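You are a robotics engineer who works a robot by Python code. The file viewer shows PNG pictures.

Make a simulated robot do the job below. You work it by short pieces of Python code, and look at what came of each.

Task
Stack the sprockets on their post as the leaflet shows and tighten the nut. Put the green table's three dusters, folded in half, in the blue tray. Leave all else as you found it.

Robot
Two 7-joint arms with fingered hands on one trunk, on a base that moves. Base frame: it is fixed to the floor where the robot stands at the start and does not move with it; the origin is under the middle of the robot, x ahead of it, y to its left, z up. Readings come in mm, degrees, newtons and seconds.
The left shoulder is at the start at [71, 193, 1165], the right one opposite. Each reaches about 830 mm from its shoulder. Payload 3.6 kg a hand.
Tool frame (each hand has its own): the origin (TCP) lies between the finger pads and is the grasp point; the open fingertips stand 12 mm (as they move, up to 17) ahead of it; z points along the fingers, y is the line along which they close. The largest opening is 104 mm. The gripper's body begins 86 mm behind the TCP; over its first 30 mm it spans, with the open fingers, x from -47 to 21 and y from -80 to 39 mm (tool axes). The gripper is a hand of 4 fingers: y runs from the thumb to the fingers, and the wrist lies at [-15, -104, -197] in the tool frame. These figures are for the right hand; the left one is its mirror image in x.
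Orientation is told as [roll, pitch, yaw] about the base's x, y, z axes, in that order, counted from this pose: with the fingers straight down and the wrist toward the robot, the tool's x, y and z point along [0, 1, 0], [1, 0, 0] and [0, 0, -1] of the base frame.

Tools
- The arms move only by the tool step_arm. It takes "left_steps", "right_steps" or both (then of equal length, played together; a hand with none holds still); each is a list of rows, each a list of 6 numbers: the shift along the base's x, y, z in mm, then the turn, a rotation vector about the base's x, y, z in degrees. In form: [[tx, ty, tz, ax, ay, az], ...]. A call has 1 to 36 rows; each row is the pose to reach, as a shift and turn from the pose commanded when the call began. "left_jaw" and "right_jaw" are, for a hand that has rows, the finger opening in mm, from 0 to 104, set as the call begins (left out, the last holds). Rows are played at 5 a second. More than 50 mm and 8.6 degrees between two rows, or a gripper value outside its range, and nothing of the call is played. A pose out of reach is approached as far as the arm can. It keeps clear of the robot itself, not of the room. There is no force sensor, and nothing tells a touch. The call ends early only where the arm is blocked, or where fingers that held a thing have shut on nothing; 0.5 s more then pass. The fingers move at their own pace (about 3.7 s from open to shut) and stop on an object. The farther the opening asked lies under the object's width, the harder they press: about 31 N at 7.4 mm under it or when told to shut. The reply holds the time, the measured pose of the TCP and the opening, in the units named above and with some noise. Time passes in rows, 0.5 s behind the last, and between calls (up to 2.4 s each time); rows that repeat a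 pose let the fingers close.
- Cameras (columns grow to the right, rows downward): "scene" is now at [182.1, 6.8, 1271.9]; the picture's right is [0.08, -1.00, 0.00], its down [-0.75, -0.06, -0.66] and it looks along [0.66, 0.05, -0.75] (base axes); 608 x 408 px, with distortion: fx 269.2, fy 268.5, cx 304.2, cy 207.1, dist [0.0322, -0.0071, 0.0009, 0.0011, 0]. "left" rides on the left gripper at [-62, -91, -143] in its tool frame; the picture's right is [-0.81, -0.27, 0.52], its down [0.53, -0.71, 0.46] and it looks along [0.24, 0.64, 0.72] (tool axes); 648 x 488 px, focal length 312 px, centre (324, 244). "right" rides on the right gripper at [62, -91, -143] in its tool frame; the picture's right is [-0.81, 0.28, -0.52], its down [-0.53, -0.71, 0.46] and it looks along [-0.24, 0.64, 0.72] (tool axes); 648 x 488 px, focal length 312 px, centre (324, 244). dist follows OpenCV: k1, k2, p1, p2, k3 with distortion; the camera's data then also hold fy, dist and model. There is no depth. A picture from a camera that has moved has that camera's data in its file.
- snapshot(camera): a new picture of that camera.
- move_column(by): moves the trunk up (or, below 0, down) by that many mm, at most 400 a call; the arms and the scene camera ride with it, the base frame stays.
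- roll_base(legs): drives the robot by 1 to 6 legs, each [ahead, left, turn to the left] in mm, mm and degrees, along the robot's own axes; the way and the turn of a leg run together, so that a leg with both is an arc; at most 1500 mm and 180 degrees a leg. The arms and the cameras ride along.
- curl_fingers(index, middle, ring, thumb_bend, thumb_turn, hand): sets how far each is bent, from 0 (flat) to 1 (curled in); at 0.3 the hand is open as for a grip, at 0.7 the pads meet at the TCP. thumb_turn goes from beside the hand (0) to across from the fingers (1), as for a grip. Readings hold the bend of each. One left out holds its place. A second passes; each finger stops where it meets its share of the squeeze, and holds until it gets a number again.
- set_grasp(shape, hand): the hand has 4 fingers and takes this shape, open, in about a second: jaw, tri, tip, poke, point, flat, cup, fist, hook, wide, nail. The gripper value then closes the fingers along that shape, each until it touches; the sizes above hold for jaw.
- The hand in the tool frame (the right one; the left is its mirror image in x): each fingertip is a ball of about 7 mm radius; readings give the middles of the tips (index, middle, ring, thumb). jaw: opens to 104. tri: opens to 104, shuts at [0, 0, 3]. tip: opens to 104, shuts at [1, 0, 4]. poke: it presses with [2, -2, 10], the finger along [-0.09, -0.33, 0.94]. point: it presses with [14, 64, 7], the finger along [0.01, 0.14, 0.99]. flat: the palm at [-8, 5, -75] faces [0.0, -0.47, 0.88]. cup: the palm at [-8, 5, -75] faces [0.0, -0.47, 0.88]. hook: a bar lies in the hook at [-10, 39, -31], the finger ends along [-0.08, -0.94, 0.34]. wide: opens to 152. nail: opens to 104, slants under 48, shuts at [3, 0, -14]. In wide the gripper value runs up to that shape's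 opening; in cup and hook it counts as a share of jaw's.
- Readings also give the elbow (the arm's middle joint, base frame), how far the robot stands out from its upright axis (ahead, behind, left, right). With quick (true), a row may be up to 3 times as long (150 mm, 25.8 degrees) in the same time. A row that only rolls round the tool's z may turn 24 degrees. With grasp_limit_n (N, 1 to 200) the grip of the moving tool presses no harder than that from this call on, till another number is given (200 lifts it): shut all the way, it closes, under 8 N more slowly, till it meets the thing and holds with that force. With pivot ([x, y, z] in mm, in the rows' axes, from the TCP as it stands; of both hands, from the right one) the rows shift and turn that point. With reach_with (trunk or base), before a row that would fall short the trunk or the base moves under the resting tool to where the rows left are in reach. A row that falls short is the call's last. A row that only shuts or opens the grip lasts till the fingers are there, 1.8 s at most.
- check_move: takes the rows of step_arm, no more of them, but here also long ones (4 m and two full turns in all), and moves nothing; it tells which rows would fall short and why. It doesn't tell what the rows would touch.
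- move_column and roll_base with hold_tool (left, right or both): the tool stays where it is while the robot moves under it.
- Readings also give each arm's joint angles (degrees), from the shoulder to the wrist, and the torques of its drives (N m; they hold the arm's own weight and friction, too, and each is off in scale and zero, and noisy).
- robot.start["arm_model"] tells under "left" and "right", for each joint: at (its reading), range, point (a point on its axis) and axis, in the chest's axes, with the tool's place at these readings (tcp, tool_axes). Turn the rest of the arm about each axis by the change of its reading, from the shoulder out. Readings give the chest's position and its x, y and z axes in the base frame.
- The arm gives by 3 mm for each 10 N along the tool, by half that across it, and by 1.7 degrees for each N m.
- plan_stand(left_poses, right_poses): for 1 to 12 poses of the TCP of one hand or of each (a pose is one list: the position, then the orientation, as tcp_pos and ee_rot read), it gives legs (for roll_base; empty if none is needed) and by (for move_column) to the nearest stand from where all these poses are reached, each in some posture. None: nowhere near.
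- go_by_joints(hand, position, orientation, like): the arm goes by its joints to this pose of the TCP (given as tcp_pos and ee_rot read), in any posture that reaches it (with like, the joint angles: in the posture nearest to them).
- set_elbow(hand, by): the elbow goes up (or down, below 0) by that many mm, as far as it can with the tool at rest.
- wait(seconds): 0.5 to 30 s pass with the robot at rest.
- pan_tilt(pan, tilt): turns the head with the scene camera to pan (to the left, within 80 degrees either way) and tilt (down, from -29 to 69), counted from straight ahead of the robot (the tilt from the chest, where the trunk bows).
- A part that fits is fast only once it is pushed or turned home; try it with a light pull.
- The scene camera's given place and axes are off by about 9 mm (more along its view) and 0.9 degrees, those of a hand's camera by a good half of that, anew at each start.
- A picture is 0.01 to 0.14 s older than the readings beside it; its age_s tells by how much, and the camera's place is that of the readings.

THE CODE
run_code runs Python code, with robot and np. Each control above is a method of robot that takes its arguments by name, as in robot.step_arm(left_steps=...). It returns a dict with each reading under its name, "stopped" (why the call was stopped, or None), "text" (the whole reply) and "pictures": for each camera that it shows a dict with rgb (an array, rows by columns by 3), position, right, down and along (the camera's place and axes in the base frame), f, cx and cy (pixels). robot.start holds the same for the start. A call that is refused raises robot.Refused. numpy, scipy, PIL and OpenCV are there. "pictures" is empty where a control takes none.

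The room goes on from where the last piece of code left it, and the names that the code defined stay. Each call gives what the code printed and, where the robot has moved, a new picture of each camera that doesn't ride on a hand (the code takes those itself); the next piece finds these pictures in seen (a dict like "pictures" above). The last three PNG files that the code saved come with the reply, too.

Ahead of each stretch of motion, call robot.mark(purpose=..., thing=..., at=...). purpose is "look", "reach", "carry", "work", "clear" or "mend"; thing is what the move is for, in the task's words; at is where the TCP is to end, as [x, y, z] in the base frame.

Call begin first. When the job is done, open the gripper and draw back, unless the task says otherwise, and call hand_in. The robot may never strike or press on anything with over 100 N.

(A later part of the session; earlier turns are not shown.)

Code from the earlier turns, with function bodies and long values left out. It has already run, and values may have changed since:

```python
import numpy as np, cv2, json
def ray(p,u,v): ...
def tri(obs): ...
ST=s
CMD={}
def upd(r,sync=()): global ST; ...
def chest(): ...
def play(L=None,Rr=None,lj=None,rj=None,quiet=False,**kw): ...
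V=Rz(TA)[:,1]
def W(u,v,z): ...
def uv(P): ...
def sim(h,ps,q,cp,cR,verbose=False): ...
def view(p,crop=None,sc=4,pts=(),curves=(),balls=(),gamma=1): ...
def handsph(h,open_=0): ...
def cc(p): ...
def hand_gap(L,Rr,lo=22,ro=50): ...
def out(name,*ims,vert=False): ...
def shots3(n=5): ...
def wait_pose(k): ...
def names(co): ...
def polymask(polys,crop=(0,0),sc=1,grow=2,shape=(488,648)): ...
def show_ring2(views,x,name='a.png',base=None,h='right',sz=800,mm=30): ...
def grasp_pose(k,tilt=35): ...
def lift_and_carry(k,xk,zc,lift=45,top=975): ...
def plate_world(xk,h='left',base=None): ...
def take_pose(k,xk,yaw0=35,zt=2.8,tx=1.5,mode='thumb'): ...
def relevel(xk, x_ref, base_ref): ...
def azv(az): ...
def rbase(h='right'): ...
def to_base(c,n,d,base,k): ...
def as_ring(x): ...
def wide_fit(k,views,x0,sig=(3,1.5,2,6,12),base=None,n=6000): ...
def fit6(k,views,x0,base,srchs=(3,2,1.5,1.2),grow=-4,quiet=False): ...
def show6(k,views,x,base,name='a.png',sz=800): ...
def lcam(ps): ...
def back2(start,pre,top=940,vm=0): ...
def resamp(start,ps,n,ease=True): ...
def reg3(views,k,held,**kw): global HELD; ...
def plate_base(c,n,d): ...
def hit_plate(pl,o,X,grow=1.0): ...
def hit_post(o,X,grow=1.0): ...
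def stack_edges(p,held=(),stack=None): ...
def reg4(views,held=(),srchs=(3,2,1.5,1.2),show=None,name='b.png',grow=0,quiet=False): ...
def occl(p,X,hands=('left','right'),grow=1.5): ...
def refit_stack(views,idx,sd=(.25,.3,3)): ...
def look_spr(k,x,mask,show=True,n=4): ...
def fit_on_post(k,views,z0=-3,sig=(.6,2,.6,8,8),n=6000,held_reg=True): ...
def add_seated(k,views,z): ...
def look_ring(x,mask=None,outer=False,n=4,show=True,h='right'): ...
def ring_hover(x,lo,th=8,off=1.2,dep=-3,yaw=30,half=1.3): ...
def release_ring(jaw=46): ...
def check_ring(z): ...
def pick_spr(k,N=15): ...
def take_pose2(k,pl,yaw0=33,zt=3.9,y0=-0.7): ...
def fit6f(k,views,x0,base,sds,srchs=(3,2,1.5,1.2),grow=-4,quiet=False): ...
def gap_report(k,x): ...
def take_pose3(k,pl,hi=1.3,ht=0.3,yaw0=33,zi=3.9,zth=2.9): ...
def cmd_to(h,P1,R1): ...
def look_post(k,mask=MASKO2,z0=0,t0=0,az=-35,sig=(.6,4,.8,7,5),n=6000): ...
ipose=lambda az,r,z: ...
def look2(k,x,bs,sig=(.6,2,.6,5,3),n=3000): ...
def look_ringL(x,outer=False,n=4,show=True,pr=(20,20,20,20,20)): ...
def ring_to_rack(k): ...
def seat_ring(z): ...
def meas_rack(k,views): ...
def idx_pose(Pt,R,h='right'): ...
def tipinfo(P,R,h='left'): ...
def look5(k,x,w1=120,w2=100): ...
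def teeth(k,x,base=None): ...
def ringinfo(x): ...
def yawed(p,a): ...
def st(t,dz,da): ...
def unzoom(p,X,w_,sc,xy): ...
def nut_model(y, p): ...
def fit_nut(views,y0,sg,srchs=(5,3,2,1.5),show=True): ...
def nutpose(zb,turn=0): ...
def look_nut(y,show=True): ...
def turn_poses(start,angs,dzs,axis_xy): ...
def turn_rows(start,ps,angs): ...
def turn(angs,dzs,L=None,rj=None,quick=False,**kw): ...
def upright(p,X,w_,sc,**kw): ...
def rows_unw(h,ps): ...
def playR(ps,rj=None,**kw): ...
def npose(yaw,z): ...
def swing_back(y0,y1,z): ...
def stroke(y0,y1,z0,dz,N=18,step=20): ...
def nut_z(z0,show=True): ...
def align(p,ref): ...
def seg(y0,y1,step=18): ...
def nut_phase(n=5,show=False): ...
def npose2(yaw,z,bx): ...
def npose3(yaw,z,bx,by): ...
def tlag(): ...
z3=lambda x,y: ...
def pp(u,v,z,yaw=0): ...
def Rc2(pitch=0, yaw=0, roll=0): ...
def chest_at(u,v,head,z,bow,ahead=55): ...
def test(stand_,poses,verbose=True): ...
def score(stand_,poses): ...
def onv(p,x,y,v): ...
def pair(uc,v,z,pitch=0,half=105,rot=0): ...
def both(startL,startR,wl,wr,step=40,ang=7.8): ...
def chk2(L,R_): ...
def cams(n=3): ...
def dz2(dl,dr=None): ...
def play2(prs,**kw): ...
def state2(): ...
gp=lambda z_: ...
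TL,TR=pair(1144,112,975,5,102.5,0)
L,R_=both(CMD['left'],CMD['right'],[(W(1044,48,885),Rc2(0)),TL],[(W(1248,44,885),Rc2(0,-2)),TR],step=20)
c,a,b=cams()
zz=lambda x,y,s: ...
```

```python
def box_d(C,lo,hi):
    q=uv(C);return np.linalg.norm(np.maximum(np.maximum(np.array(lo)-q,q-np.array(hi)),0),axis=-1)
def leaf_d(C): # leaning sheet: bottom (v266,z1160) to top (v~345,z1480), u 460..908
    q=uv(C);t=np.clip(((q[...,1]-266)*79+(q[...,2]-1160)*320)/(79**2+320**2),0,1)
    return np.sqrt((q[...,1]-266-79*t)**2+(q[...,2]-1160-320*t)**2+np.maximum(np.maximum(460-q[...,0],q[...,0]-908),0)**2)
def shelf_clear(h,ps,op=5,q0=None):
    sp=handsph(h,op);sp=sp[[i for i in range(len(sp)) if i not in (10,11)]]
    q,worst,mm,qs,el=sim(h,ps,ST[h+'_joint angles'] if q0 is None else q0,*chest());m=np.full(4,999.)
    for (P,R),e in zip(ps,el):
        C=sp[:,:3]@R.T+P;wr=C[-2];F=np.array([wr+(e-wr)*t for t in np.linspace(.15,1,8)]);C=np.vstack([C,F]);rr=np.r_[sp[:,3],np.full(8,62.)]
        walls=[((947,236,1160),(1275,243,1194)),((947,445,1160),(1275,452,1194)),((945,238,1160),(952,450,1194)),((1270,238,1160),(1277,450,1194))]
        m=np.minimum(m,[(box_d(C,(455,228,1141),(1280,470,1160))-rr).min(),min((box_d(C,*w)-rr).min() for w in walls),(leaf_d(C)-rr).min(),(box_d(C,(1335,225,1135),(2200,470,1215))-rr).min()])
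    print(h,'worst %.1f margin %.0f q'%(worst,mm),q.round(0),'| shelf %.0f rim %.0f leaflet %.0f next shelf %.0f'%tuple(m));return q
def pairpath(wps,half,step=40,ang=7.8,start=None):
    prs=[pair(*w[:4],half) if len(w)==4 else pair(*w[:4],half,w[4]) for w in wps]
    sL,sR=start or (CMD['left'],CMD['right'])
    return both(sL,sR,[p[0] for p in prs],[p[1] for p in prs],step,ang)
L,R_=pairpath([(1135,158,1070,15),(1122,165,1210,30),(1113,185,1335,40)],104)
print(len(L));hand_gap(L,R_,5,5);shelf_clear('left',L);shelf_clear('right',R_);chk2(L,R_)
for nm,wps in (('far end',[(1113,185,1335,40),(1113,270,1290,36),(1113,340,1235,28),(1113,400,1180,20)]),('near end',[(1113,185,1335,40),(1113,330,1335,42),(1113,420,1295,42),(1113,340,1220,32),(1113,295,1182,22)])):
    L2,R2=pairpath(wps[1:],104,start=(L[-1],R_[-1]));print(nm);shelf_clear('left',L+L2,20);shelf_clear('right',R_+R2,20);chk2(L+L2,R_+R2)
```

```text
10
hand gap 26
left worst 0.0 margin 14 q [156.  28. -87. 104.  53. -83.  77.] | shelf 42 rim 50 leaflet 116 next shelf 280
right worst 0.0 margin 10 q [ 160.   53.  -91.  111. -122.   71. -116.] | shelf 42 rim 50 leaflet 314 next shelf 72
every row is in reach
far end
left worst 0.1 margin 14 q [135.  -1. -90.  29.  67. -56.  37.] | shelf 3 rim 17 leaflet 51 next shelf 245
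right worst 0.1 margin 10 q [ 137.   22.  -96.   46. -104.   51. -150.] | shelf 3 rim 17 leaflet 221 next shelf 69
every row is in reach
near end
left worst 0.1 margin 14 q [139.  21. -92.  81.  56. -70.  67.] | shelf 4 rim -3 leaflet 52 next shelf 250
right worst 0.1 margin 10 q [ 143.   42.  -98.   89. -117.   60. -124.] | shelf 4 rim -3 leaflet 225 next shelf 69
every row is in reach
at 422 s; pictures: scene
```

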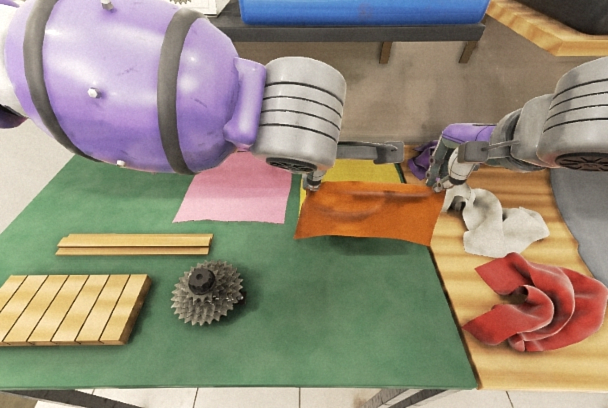

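```python
robot.mark(purpose='carry',thing='orange duster',at=R_[-1][0].round(1).tolist())
play(L=L,Rr=R_);state2()
upd(robot.pan_tilt(pan=-4,tilt=22))
c,a,b=cams()
out('a.png',view(c,None,1.4),view(a,None,1.4))
out('b.png',view(b,None,2.6))
```

```text
t 424.4 stopped None base [968.2, -528.6, 82.0] chest [979.8, -476.4, 1175.3]
left [1024.8, 43.5, 1334.6] [0.3, -39.8, 81.6] w 4.3 q [153.6, 27.9, -83.6, 103.4, 51.4, -85.1, 74.8] elb [705.0, -183.0, 1336.0]
right [1230.3, 14.3, 1333.5] [0.1, -40.2, 82.0] w 0.4 q [152.1, 52.8, -81.8, 111.1, -124.5, 75.0, -118.8] elb [1426.0, -346.0, 1287.0]
left lag [-0.2  0.7 -0.4] z 1334.6 w 4.3 [[-9.1, 12.2, 3.6], [7.3, 2.9, 4.2], [-5.3, -1.5, 0.4]]
right lag [-0.7  0.4 -1.5] z 1333.5 w 0.4 [[10.1, 5.6, 5.7], [-10.0, 1.5, 0.9], [1.8, -5.6, 1.1]]
at 426 s; pictures: scene, a.png, b.png
```

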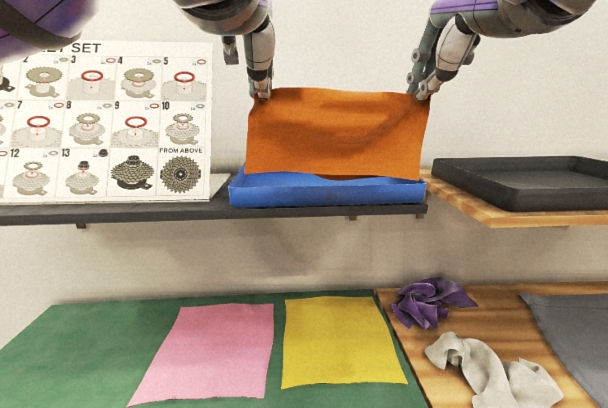

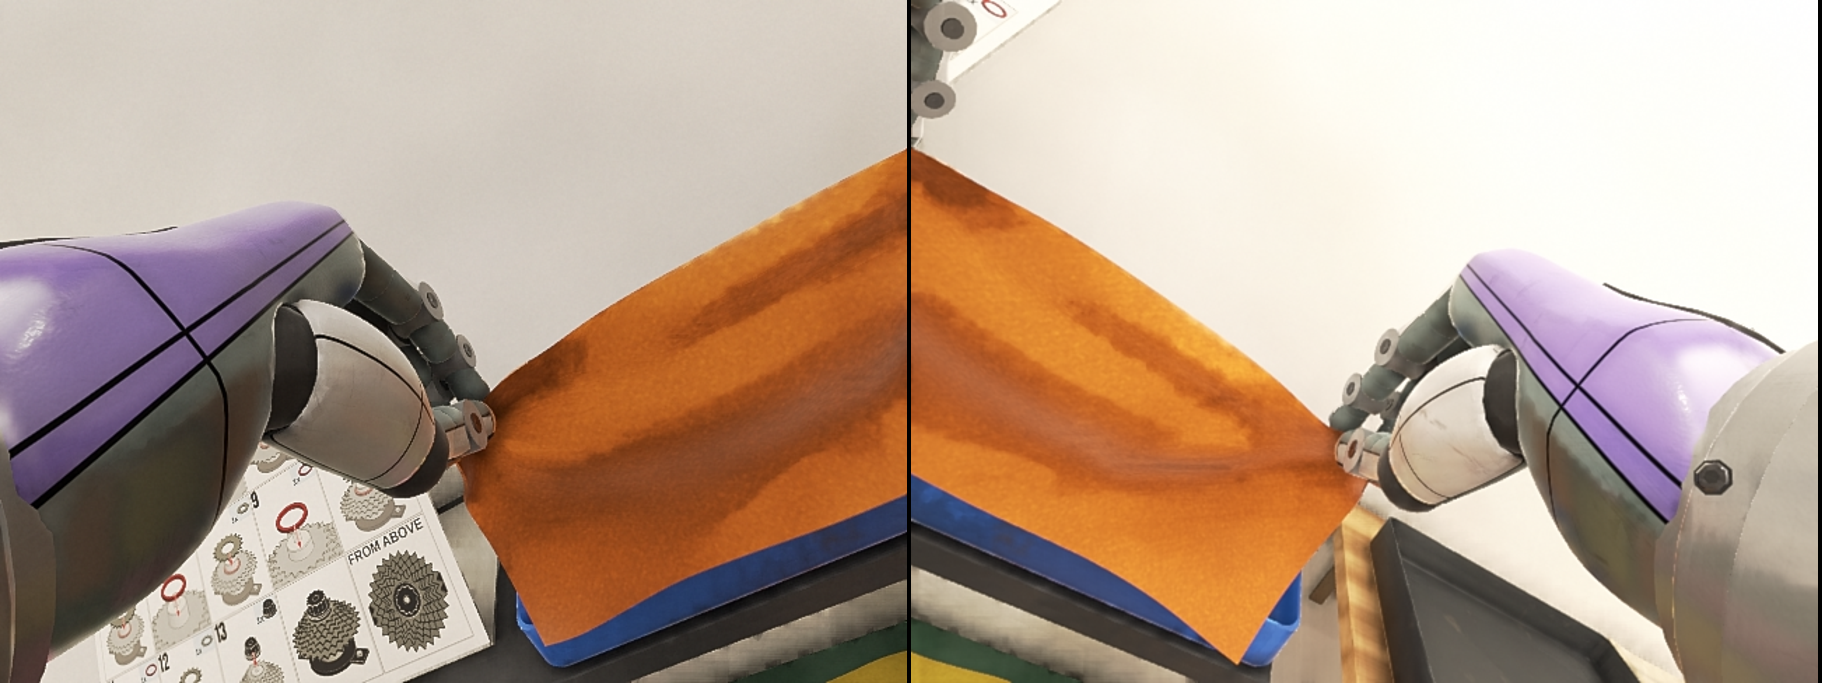

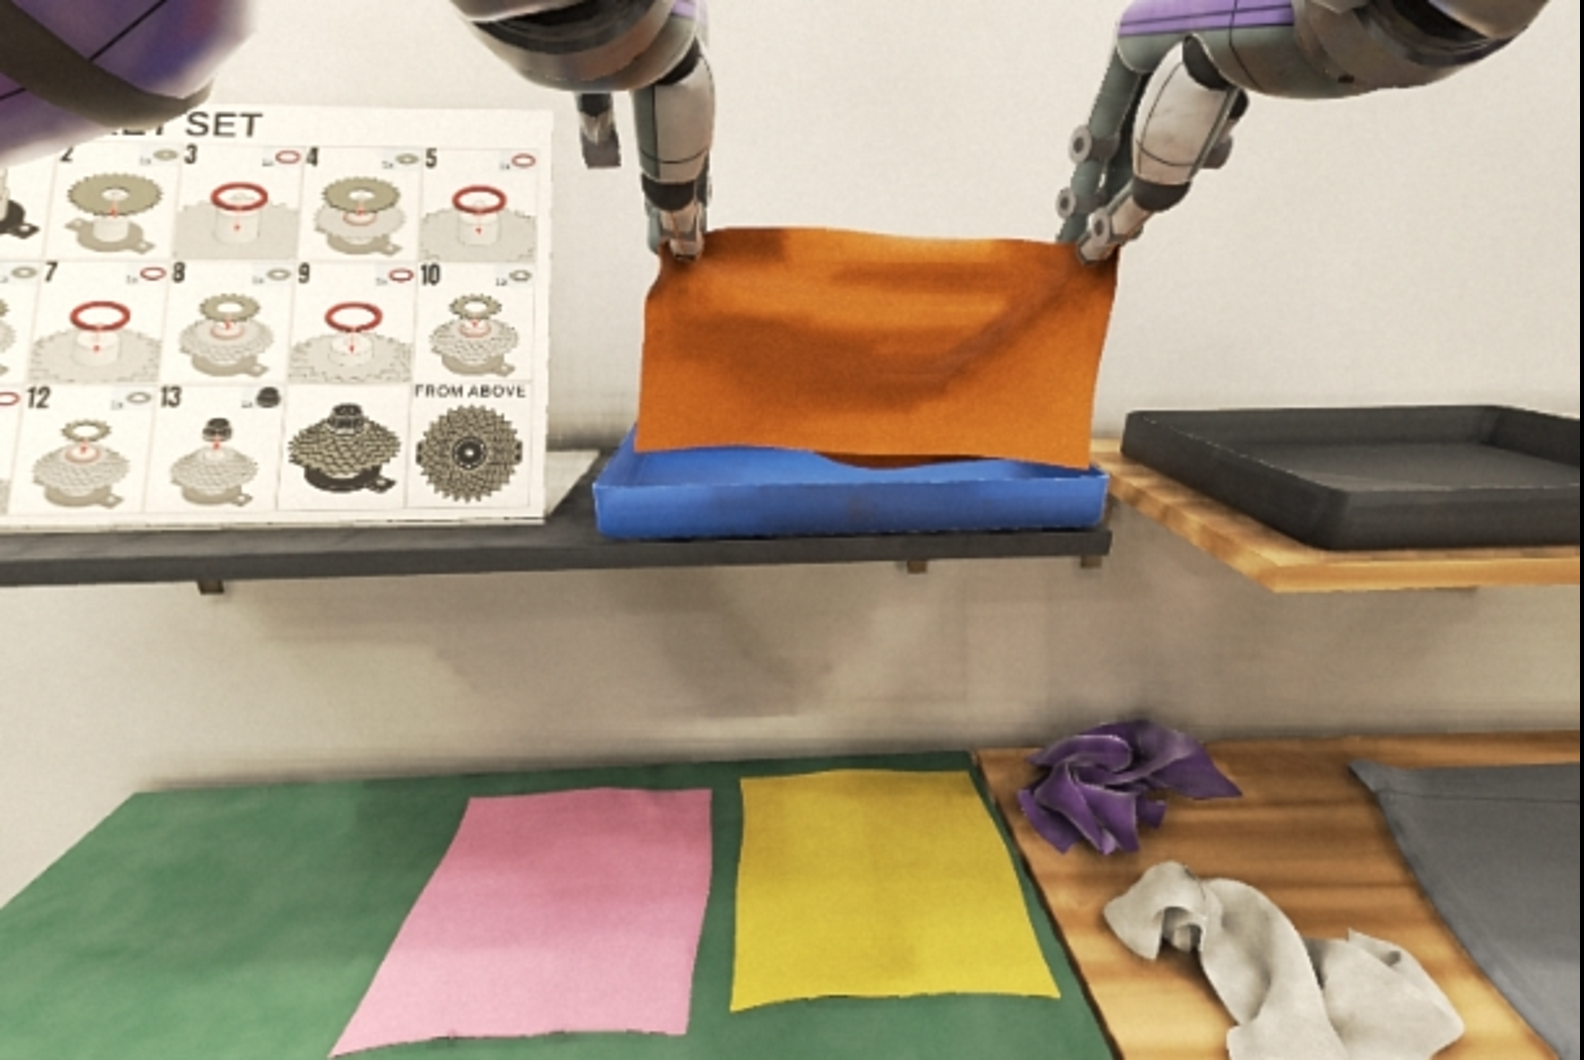

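```python
for nm,p,q,qs in (('L',c,(546,645),(637,449)),('R',a,(330,663),(1089,467))):
    X_,e_=tri([(cc(p),)+zz(*q,1.4),(cc(b),)+zz(*qs,2.6)]);print(nm,uv(X_).round(0),e_)
for v in (185,220,250): 
    o,d=ray(cc(b),*zz(890,467,2.6));print(v,uv(o+d*(v-o@V)/(d@V)).round(0))
print(uv(cc(b)['position']))
for nm,qs in (('FL',(594,483)),('FR',(1106,478))):
    o,d=ray(cc(b),*zz(*qs,2.6));print(nm,uv(o+d*(241-o@V)/(d@V)).round(0))
```

```text
L [ 983.  184. 1231.] [0.3, 0.3]
R [1232.  182. 1216.] [0.3, 0.3]
185 [1120.  185. 1218.]
220 [1128.  220. 1208.]
250 [1134.  250. 1199.]
[1039.2 -184.3 1320.7]
FL [ 947.  241. 1196.]
FR [1275.  241. 1191.]
at 426 s; pictures: none, as the robot has not moved
```

```python
W1=[(1115,300,1345,45),(1115,385,1322,48),(1115,402,1290,48)]
W2=[(1115,388,1258,46),(1115,352,1222,37),(1115,318,1197,28),(1115,300,1186,22)]
L,R_=pairpath(W1,104,step=32);L2,R2=pairpath(W2,104,step=22,start=(L[-1],R_[-1]))
shelf_clear('left',L+L2,5);shelf_clear('right',R_+R2,5);assert chk2(L+L2,R_+R2)
robot.mark(purpose='carry',thing='orange duster',at=R2[-1][0].round(1).tolist())
play(L=L,Rr=R_,quiet=True);state2()
c,a,b=cams()
out('a.png',view(c,None,1.4),view(a,None,1.4))
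out('b.png',view(b,(190,60,470,240),6))
```

```text
left worst 0.0 margin 18 q [138.  20. -89.  79.  55. -72.  65.] | shelf 11 rim 6 leaflet 54 next shelf 244
right worst 0.0 margin 19 q [ 138.   42.  -89.   87. -120.   64. -128.] | shelf 11 rim 6 leaflet 230 next shelf 76
every row is in reach
left lag [ 0.3  0.5 -0.5] z 1289.5 w 4.3 [[-9.1, 12.2, 3.6], [7.3, 2.9, 4.2], [-5.3, -1.5, 0.4]]
right lag [ 0.2  0.5 -1.2] z 1288.8 w 0.4 [[10.1, 5.6, 5.7], [-10.0, 1.5, 0.9], [1.8, -5.6, 1.1]]
at 429 s; pictures: scene, a.png, b.png
```

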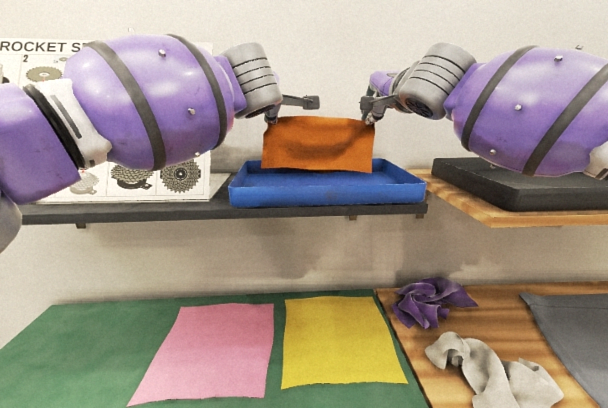

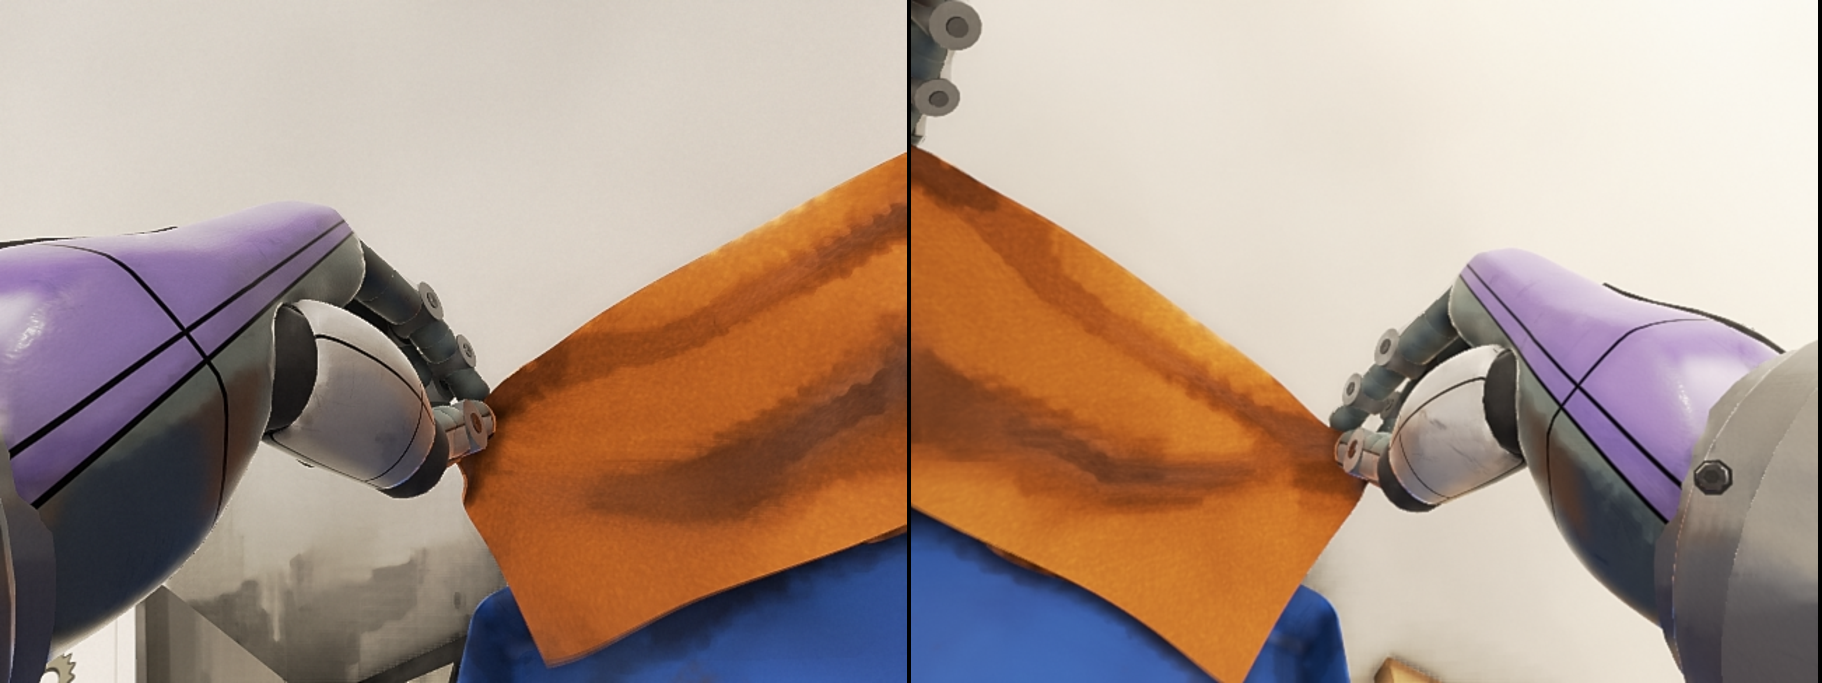

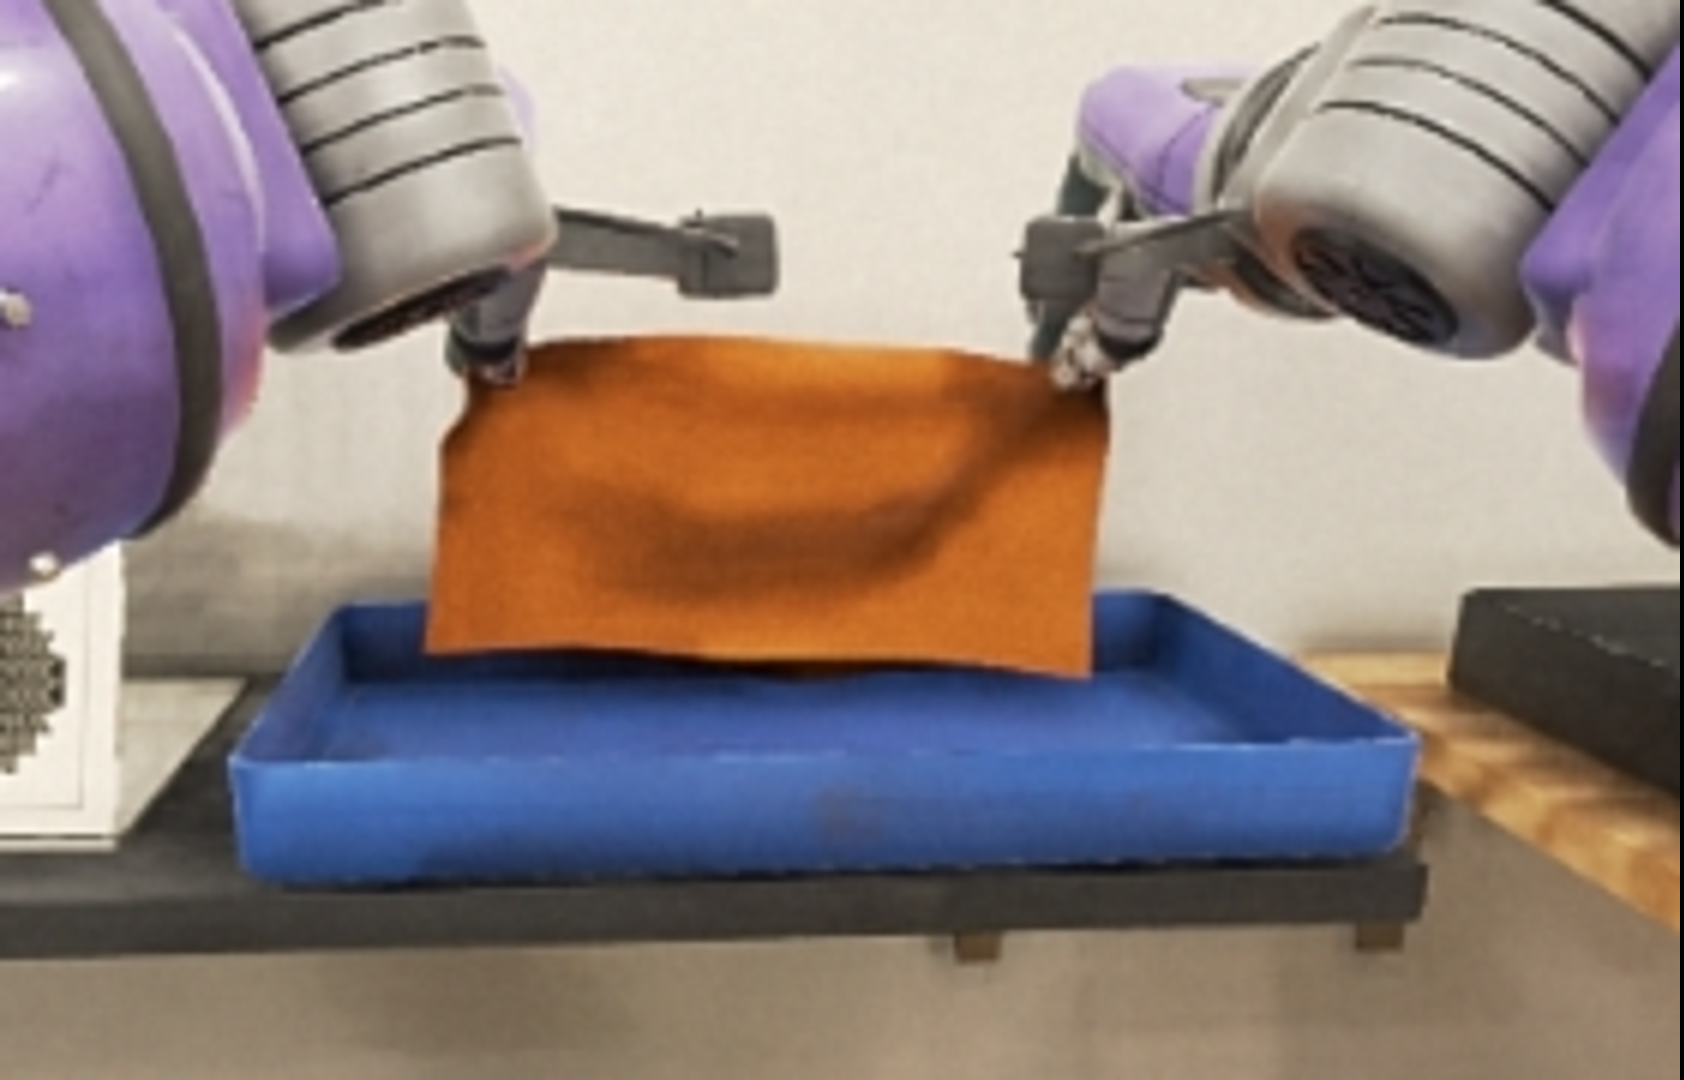

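```python
for nm,p,q,qs in (('L',c,(550,667),(427,654)),('R',a,(329,686),(1090,678))):
    x_,y_=zz(*qs,6);X_,e_=tri([(cc(p),)+zz(*q,1.4),(cc(b),x_+190,y_+60)]);print(nm,uv(X_).round(0),e_)
k=3
play(L=L2[:k],Rr=R2[:k],quiet=True);state2();print(uv(CMD['left'][0]),len(L2))
c,a,b=cams()
out('a.png',view(c,None,1.4),view(a,None,1.4))
out('b.png',view(b,(190,60,470,240),6))
```

```text
L [ 986.  408. 1183.] [0.2, 0.2]
R [1235.  405. 1170.] [0.4, 0.4]
left lag [-0.2  0.4 -0.1] z 1236.3 w 4.3 [[-7.9, 12.9, 3.2], [7.3, 2.9, 4.2], [-5.3, -1.5, 0.4]]
right lag [-0.4  0.8 -1.8] z 1234.6 w 0.4 [[10.1, 5.6, 5.7], [-10.0, 1.5, 0.9], [1.8, -5.6, 1.1]]
[1011.   368.8 1236.4] 7
at 430 s; pictures: scene, a.png, b.png
```

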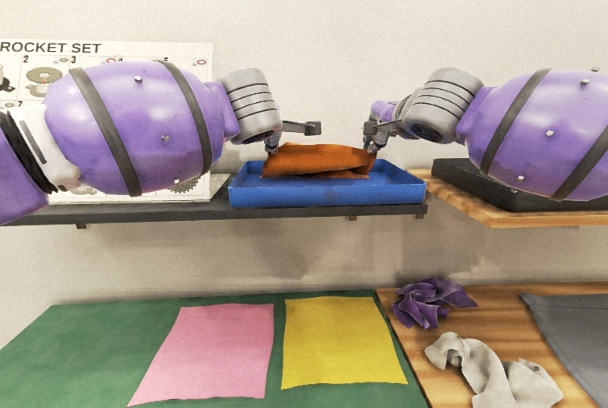

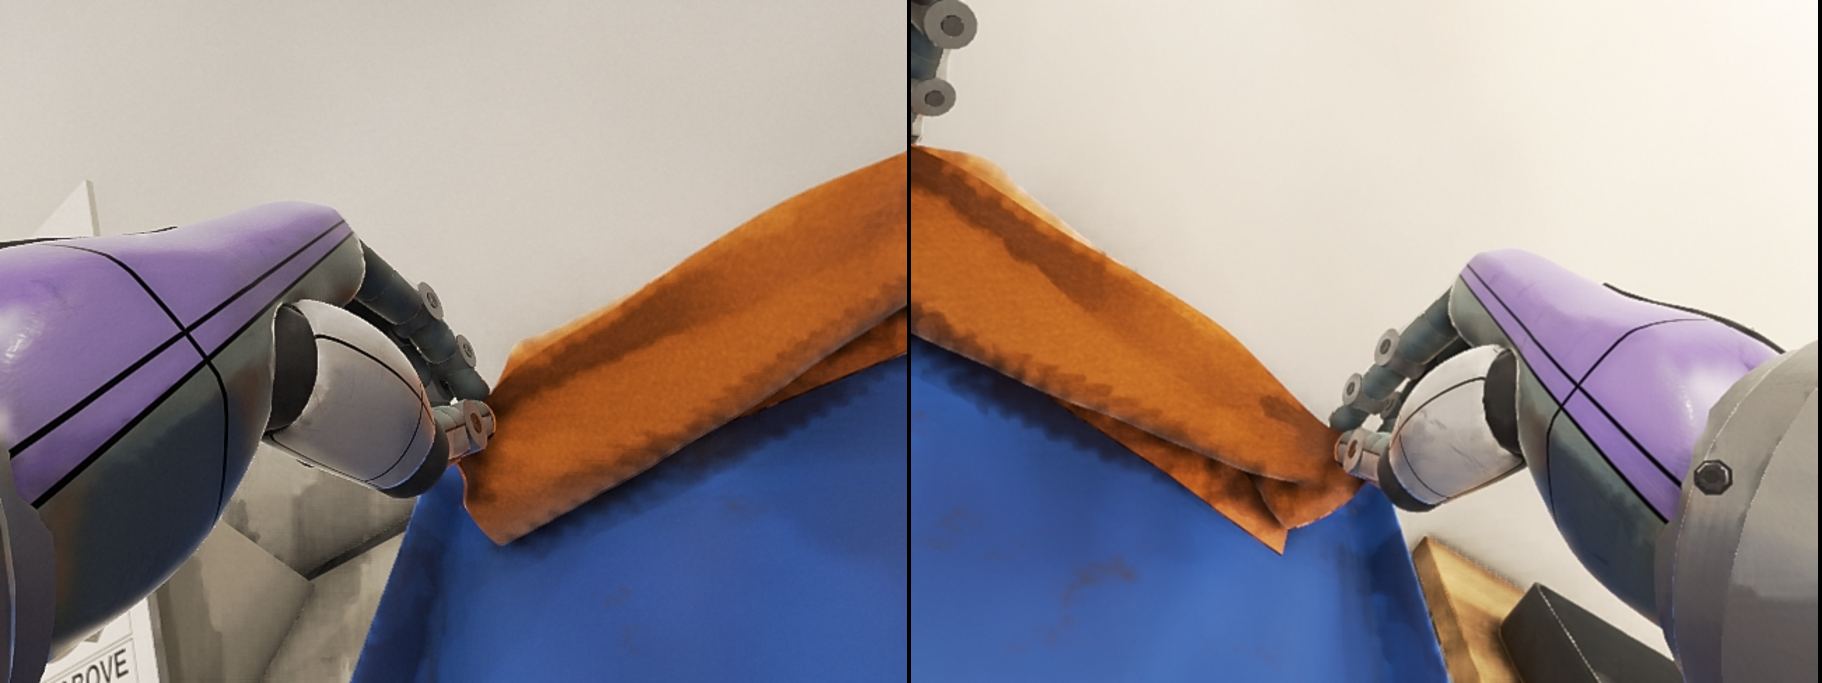

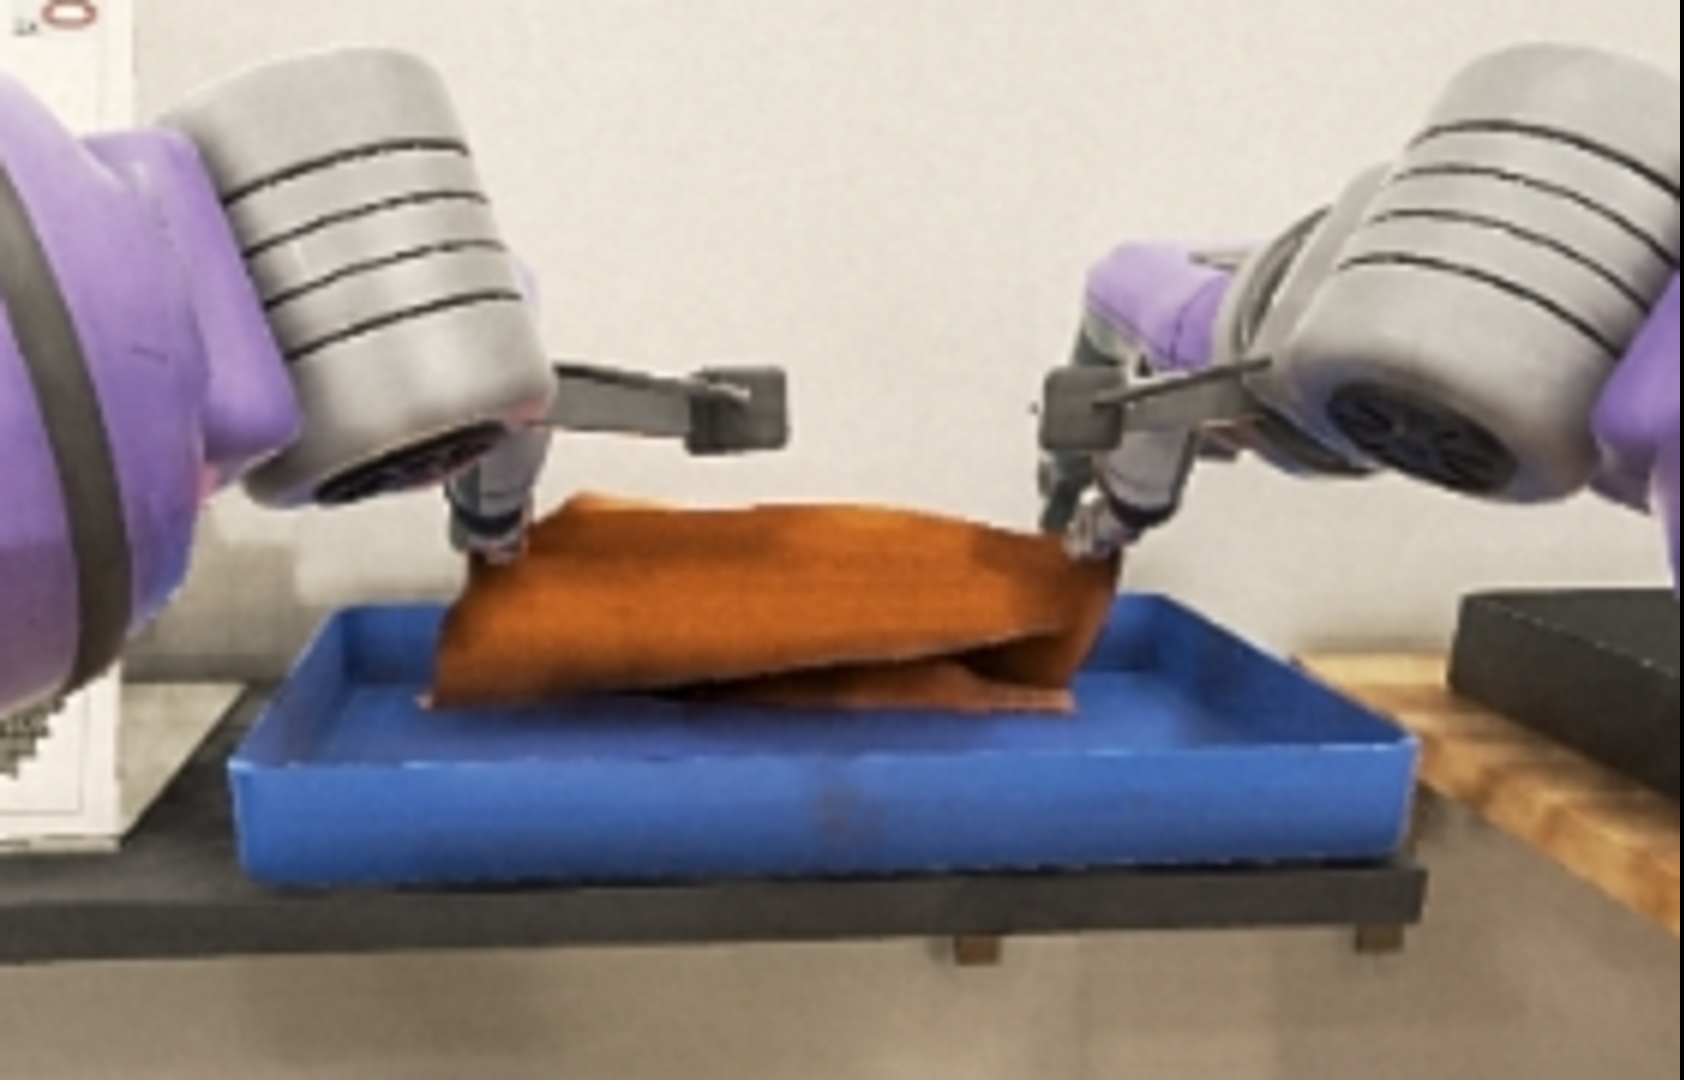

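```python
W1=[(1115,356,1266,42),(1115,340,1268,40),(1115,318,1254,35)]
L,R_=pairpath(W1,104,step=16)
robot.mark(purpose='mend',thing='orange duster',at=R_[-1][0].round(1).tolist())
play(L=L,Rr=R_,quiet=True);state2()
def look3(crop=(190,60,470,240)):
    global a,b,c
    c,a,b=cams();out('a.png',view(c,None,1.4,gamma=.8),view(a,None,1.4,gamma=.8));out('b.png',view(b,crop,1500/(crop[2]-crop[0]),gamma=.8))
look3()
```

```text
left lag [-0.2  0.5 -0.1] z 1253.9 w 4.3 [[-7.9, 12.9, 3.2], [7.3, 2.9, 4.2], [-5.3, -1.5, 0.4]]
right lag [-0.6  0.5 -1.4] z 1252.6 w 0.4 [[10.1, 5.6, 5.7], [-10.0, 1.5, 0.9], [1.8, -5.6, 1.1]]
at 432 s; pictures: scene, a.png, b.png
```

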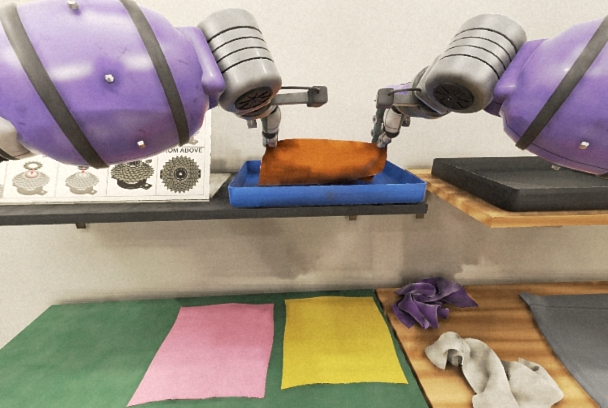

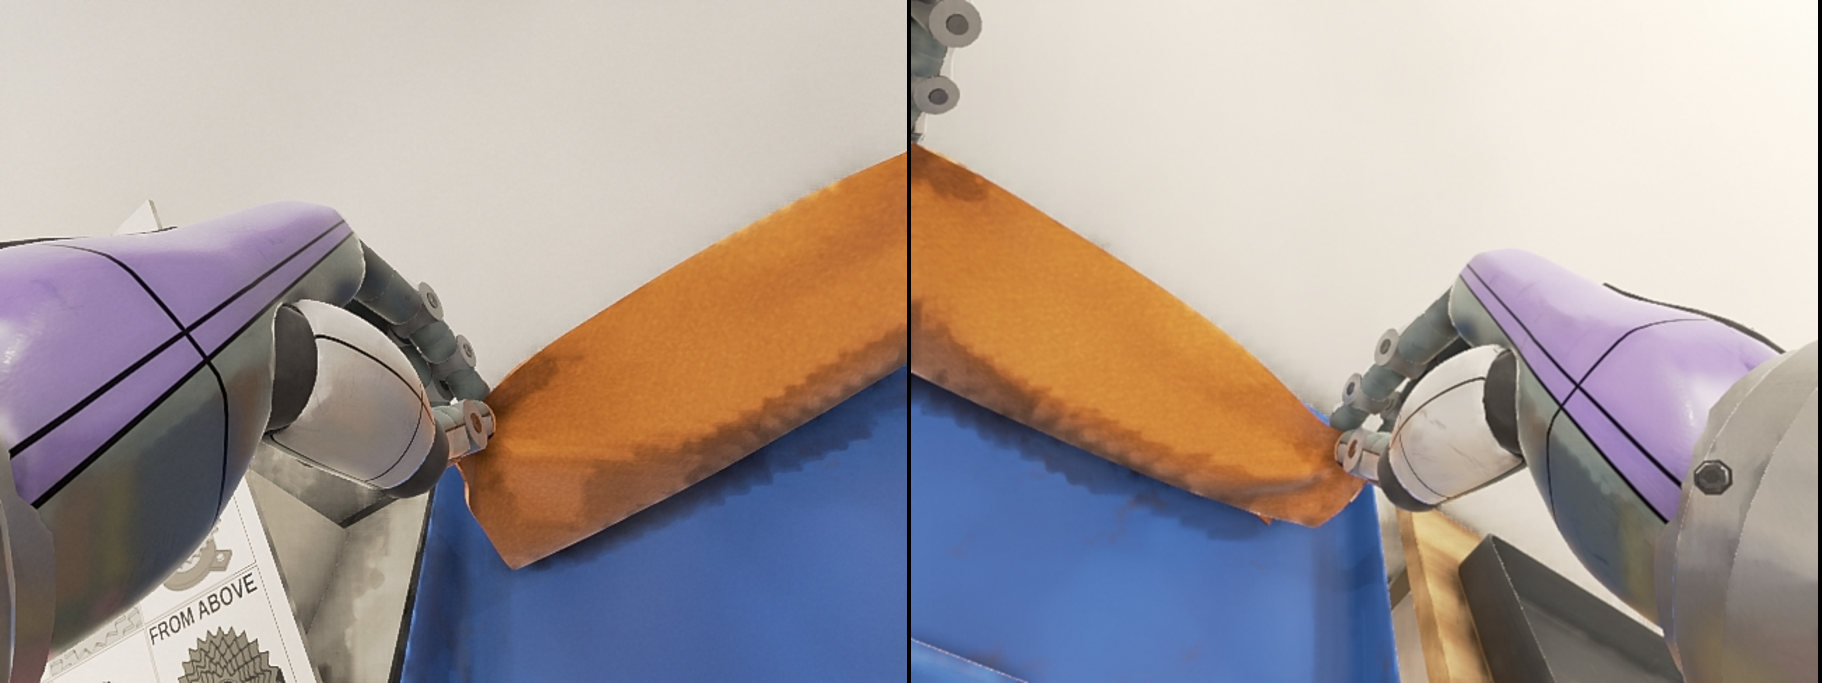

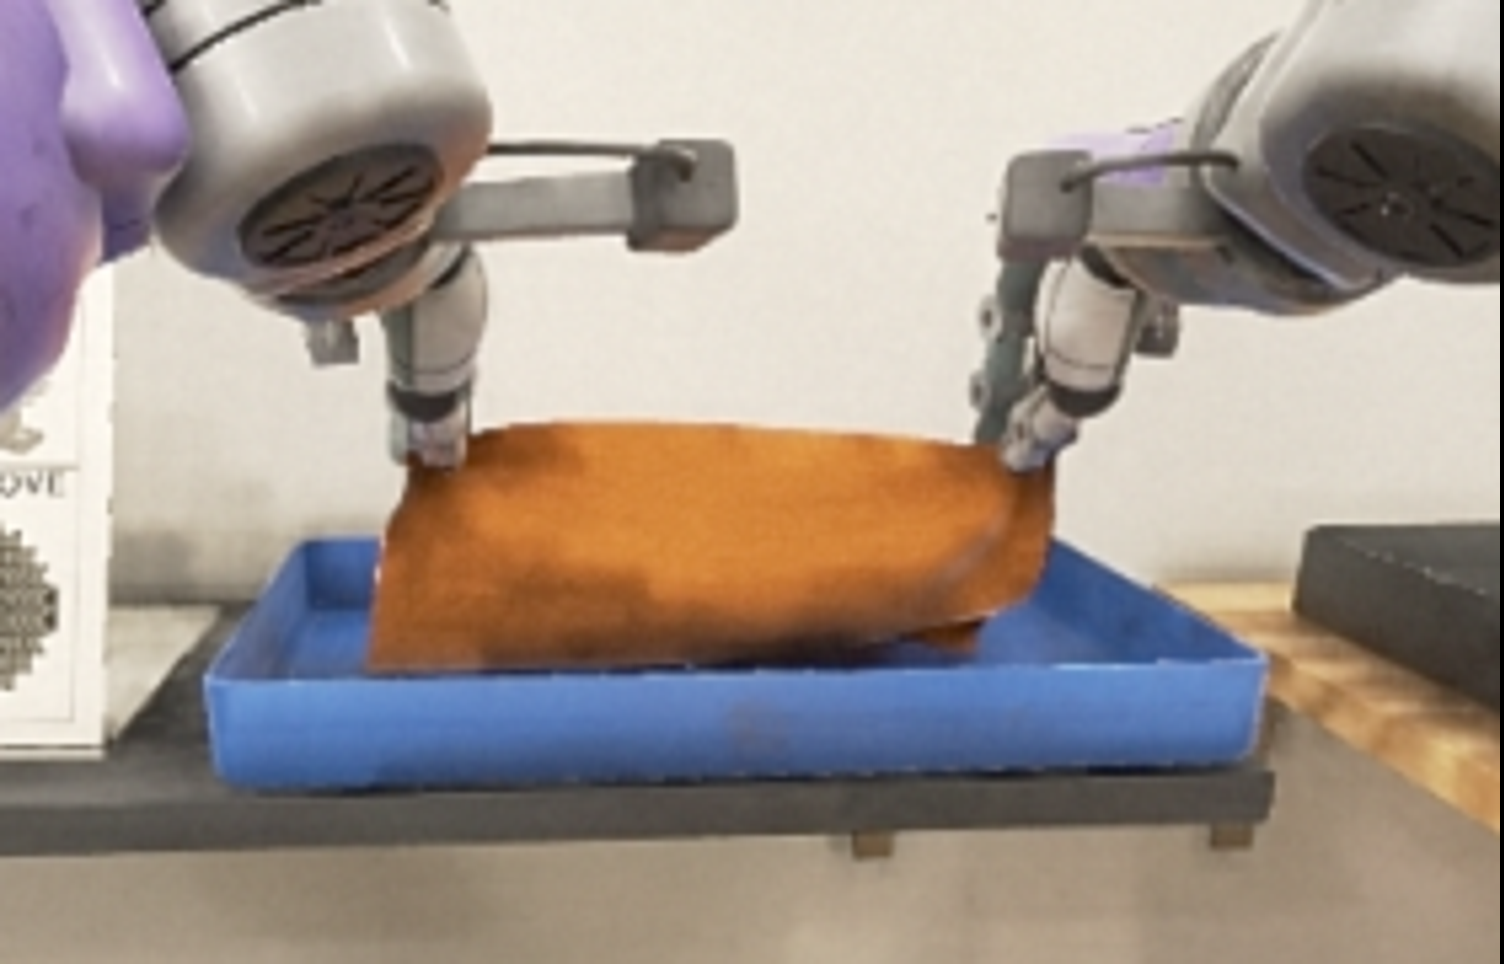

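```python
def tri2(p,q,qs,crop=(190,60,470,240)):
    x_,y_=zz(*qs,1500/(crop[2]-crop[0]));X_,e_=tri([(cc(p),)+zz(*q,1.4),(cc(b),x_+crop[0],y_+crop[1])]);print(uv(X_).round(0),e_);return X_
tri2(c,(515,569),(368,671));tri2(a,(359,524),(975,651));tri2(a,(407,526),(1020,603))
out('a.png',view(c,(280,280,460,440),5,gamma=.7),view(a,(160,260,360,420),5,gamma=.7))
```

```text
[ 985.  333. 1169.] [1.0, 1.0]
[1223.  360. 1163.] [0.5, 0.5]
[1237.  347. 1186.] [3.1, 3.1]
at 432 s; pictures: a.png
```

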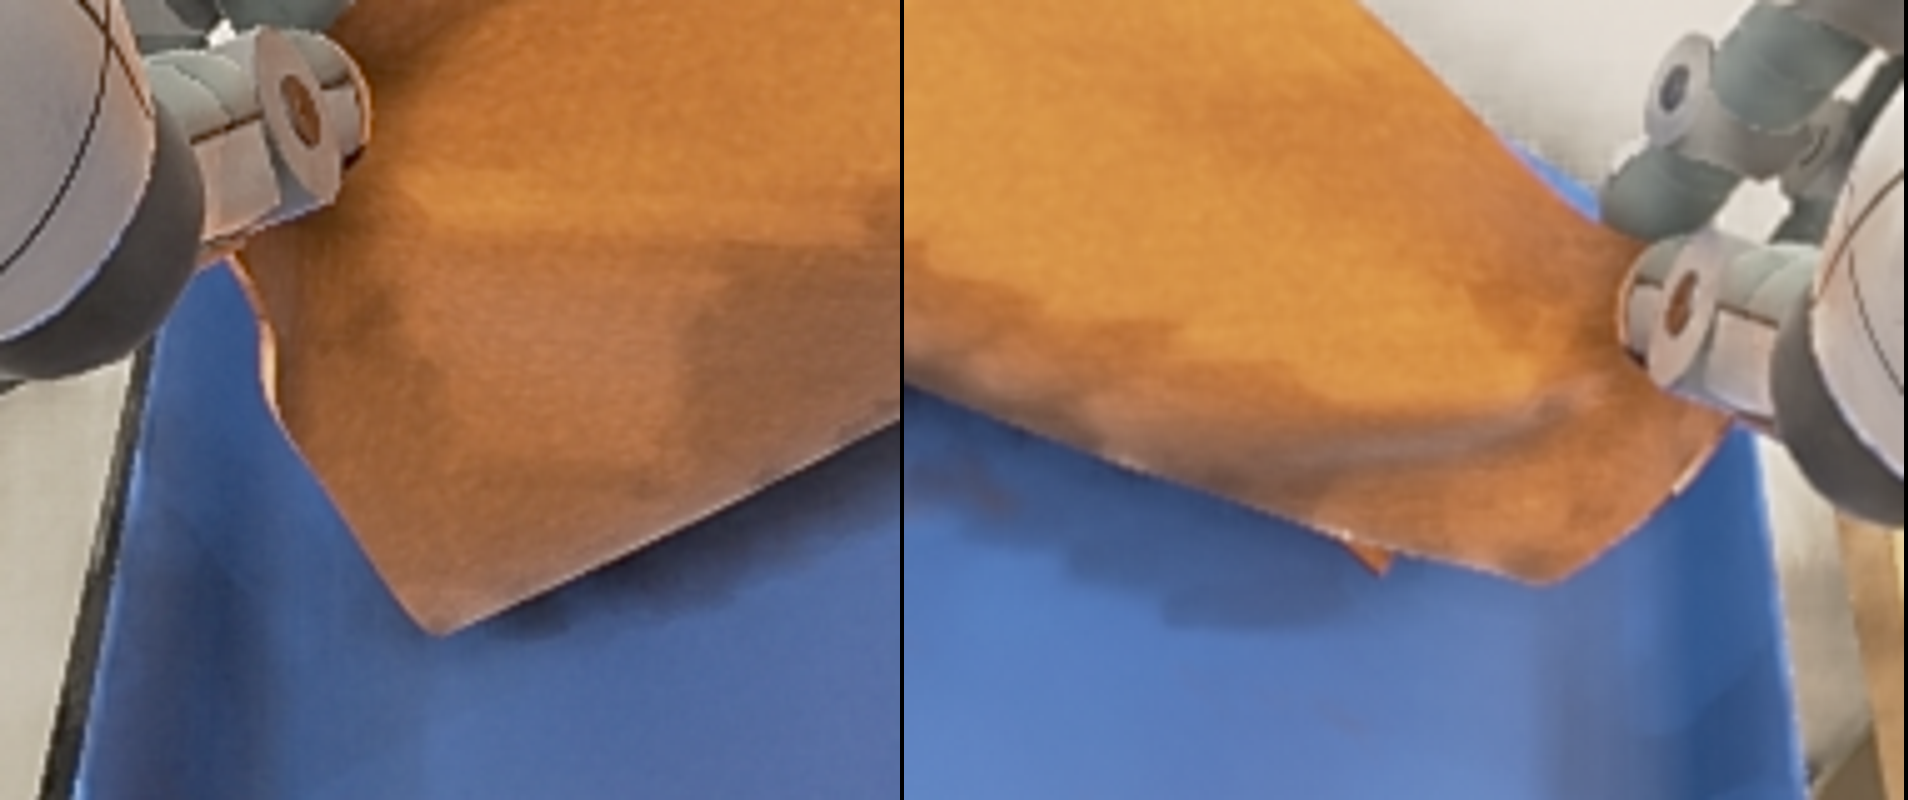

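```python
state2()
look3((150,120,480,340))
```

```text
left lag [-0.2  0.5 -0.1] z 1253.9 w 4.3 [[-7.9, 12.9, 3.2], [7.3, 2.9, 4.2], [-5.3, -1.5, 0.4]]
right lag [-0.6  0.5 -1.4] z 1252.6 w 0.4 [[10.1, 5.6, 5.7], [-10.0, 1.5, 0.9], [1.8, -5.6, 1.1]]
at 432 s; pictures: a.png, b.png
```

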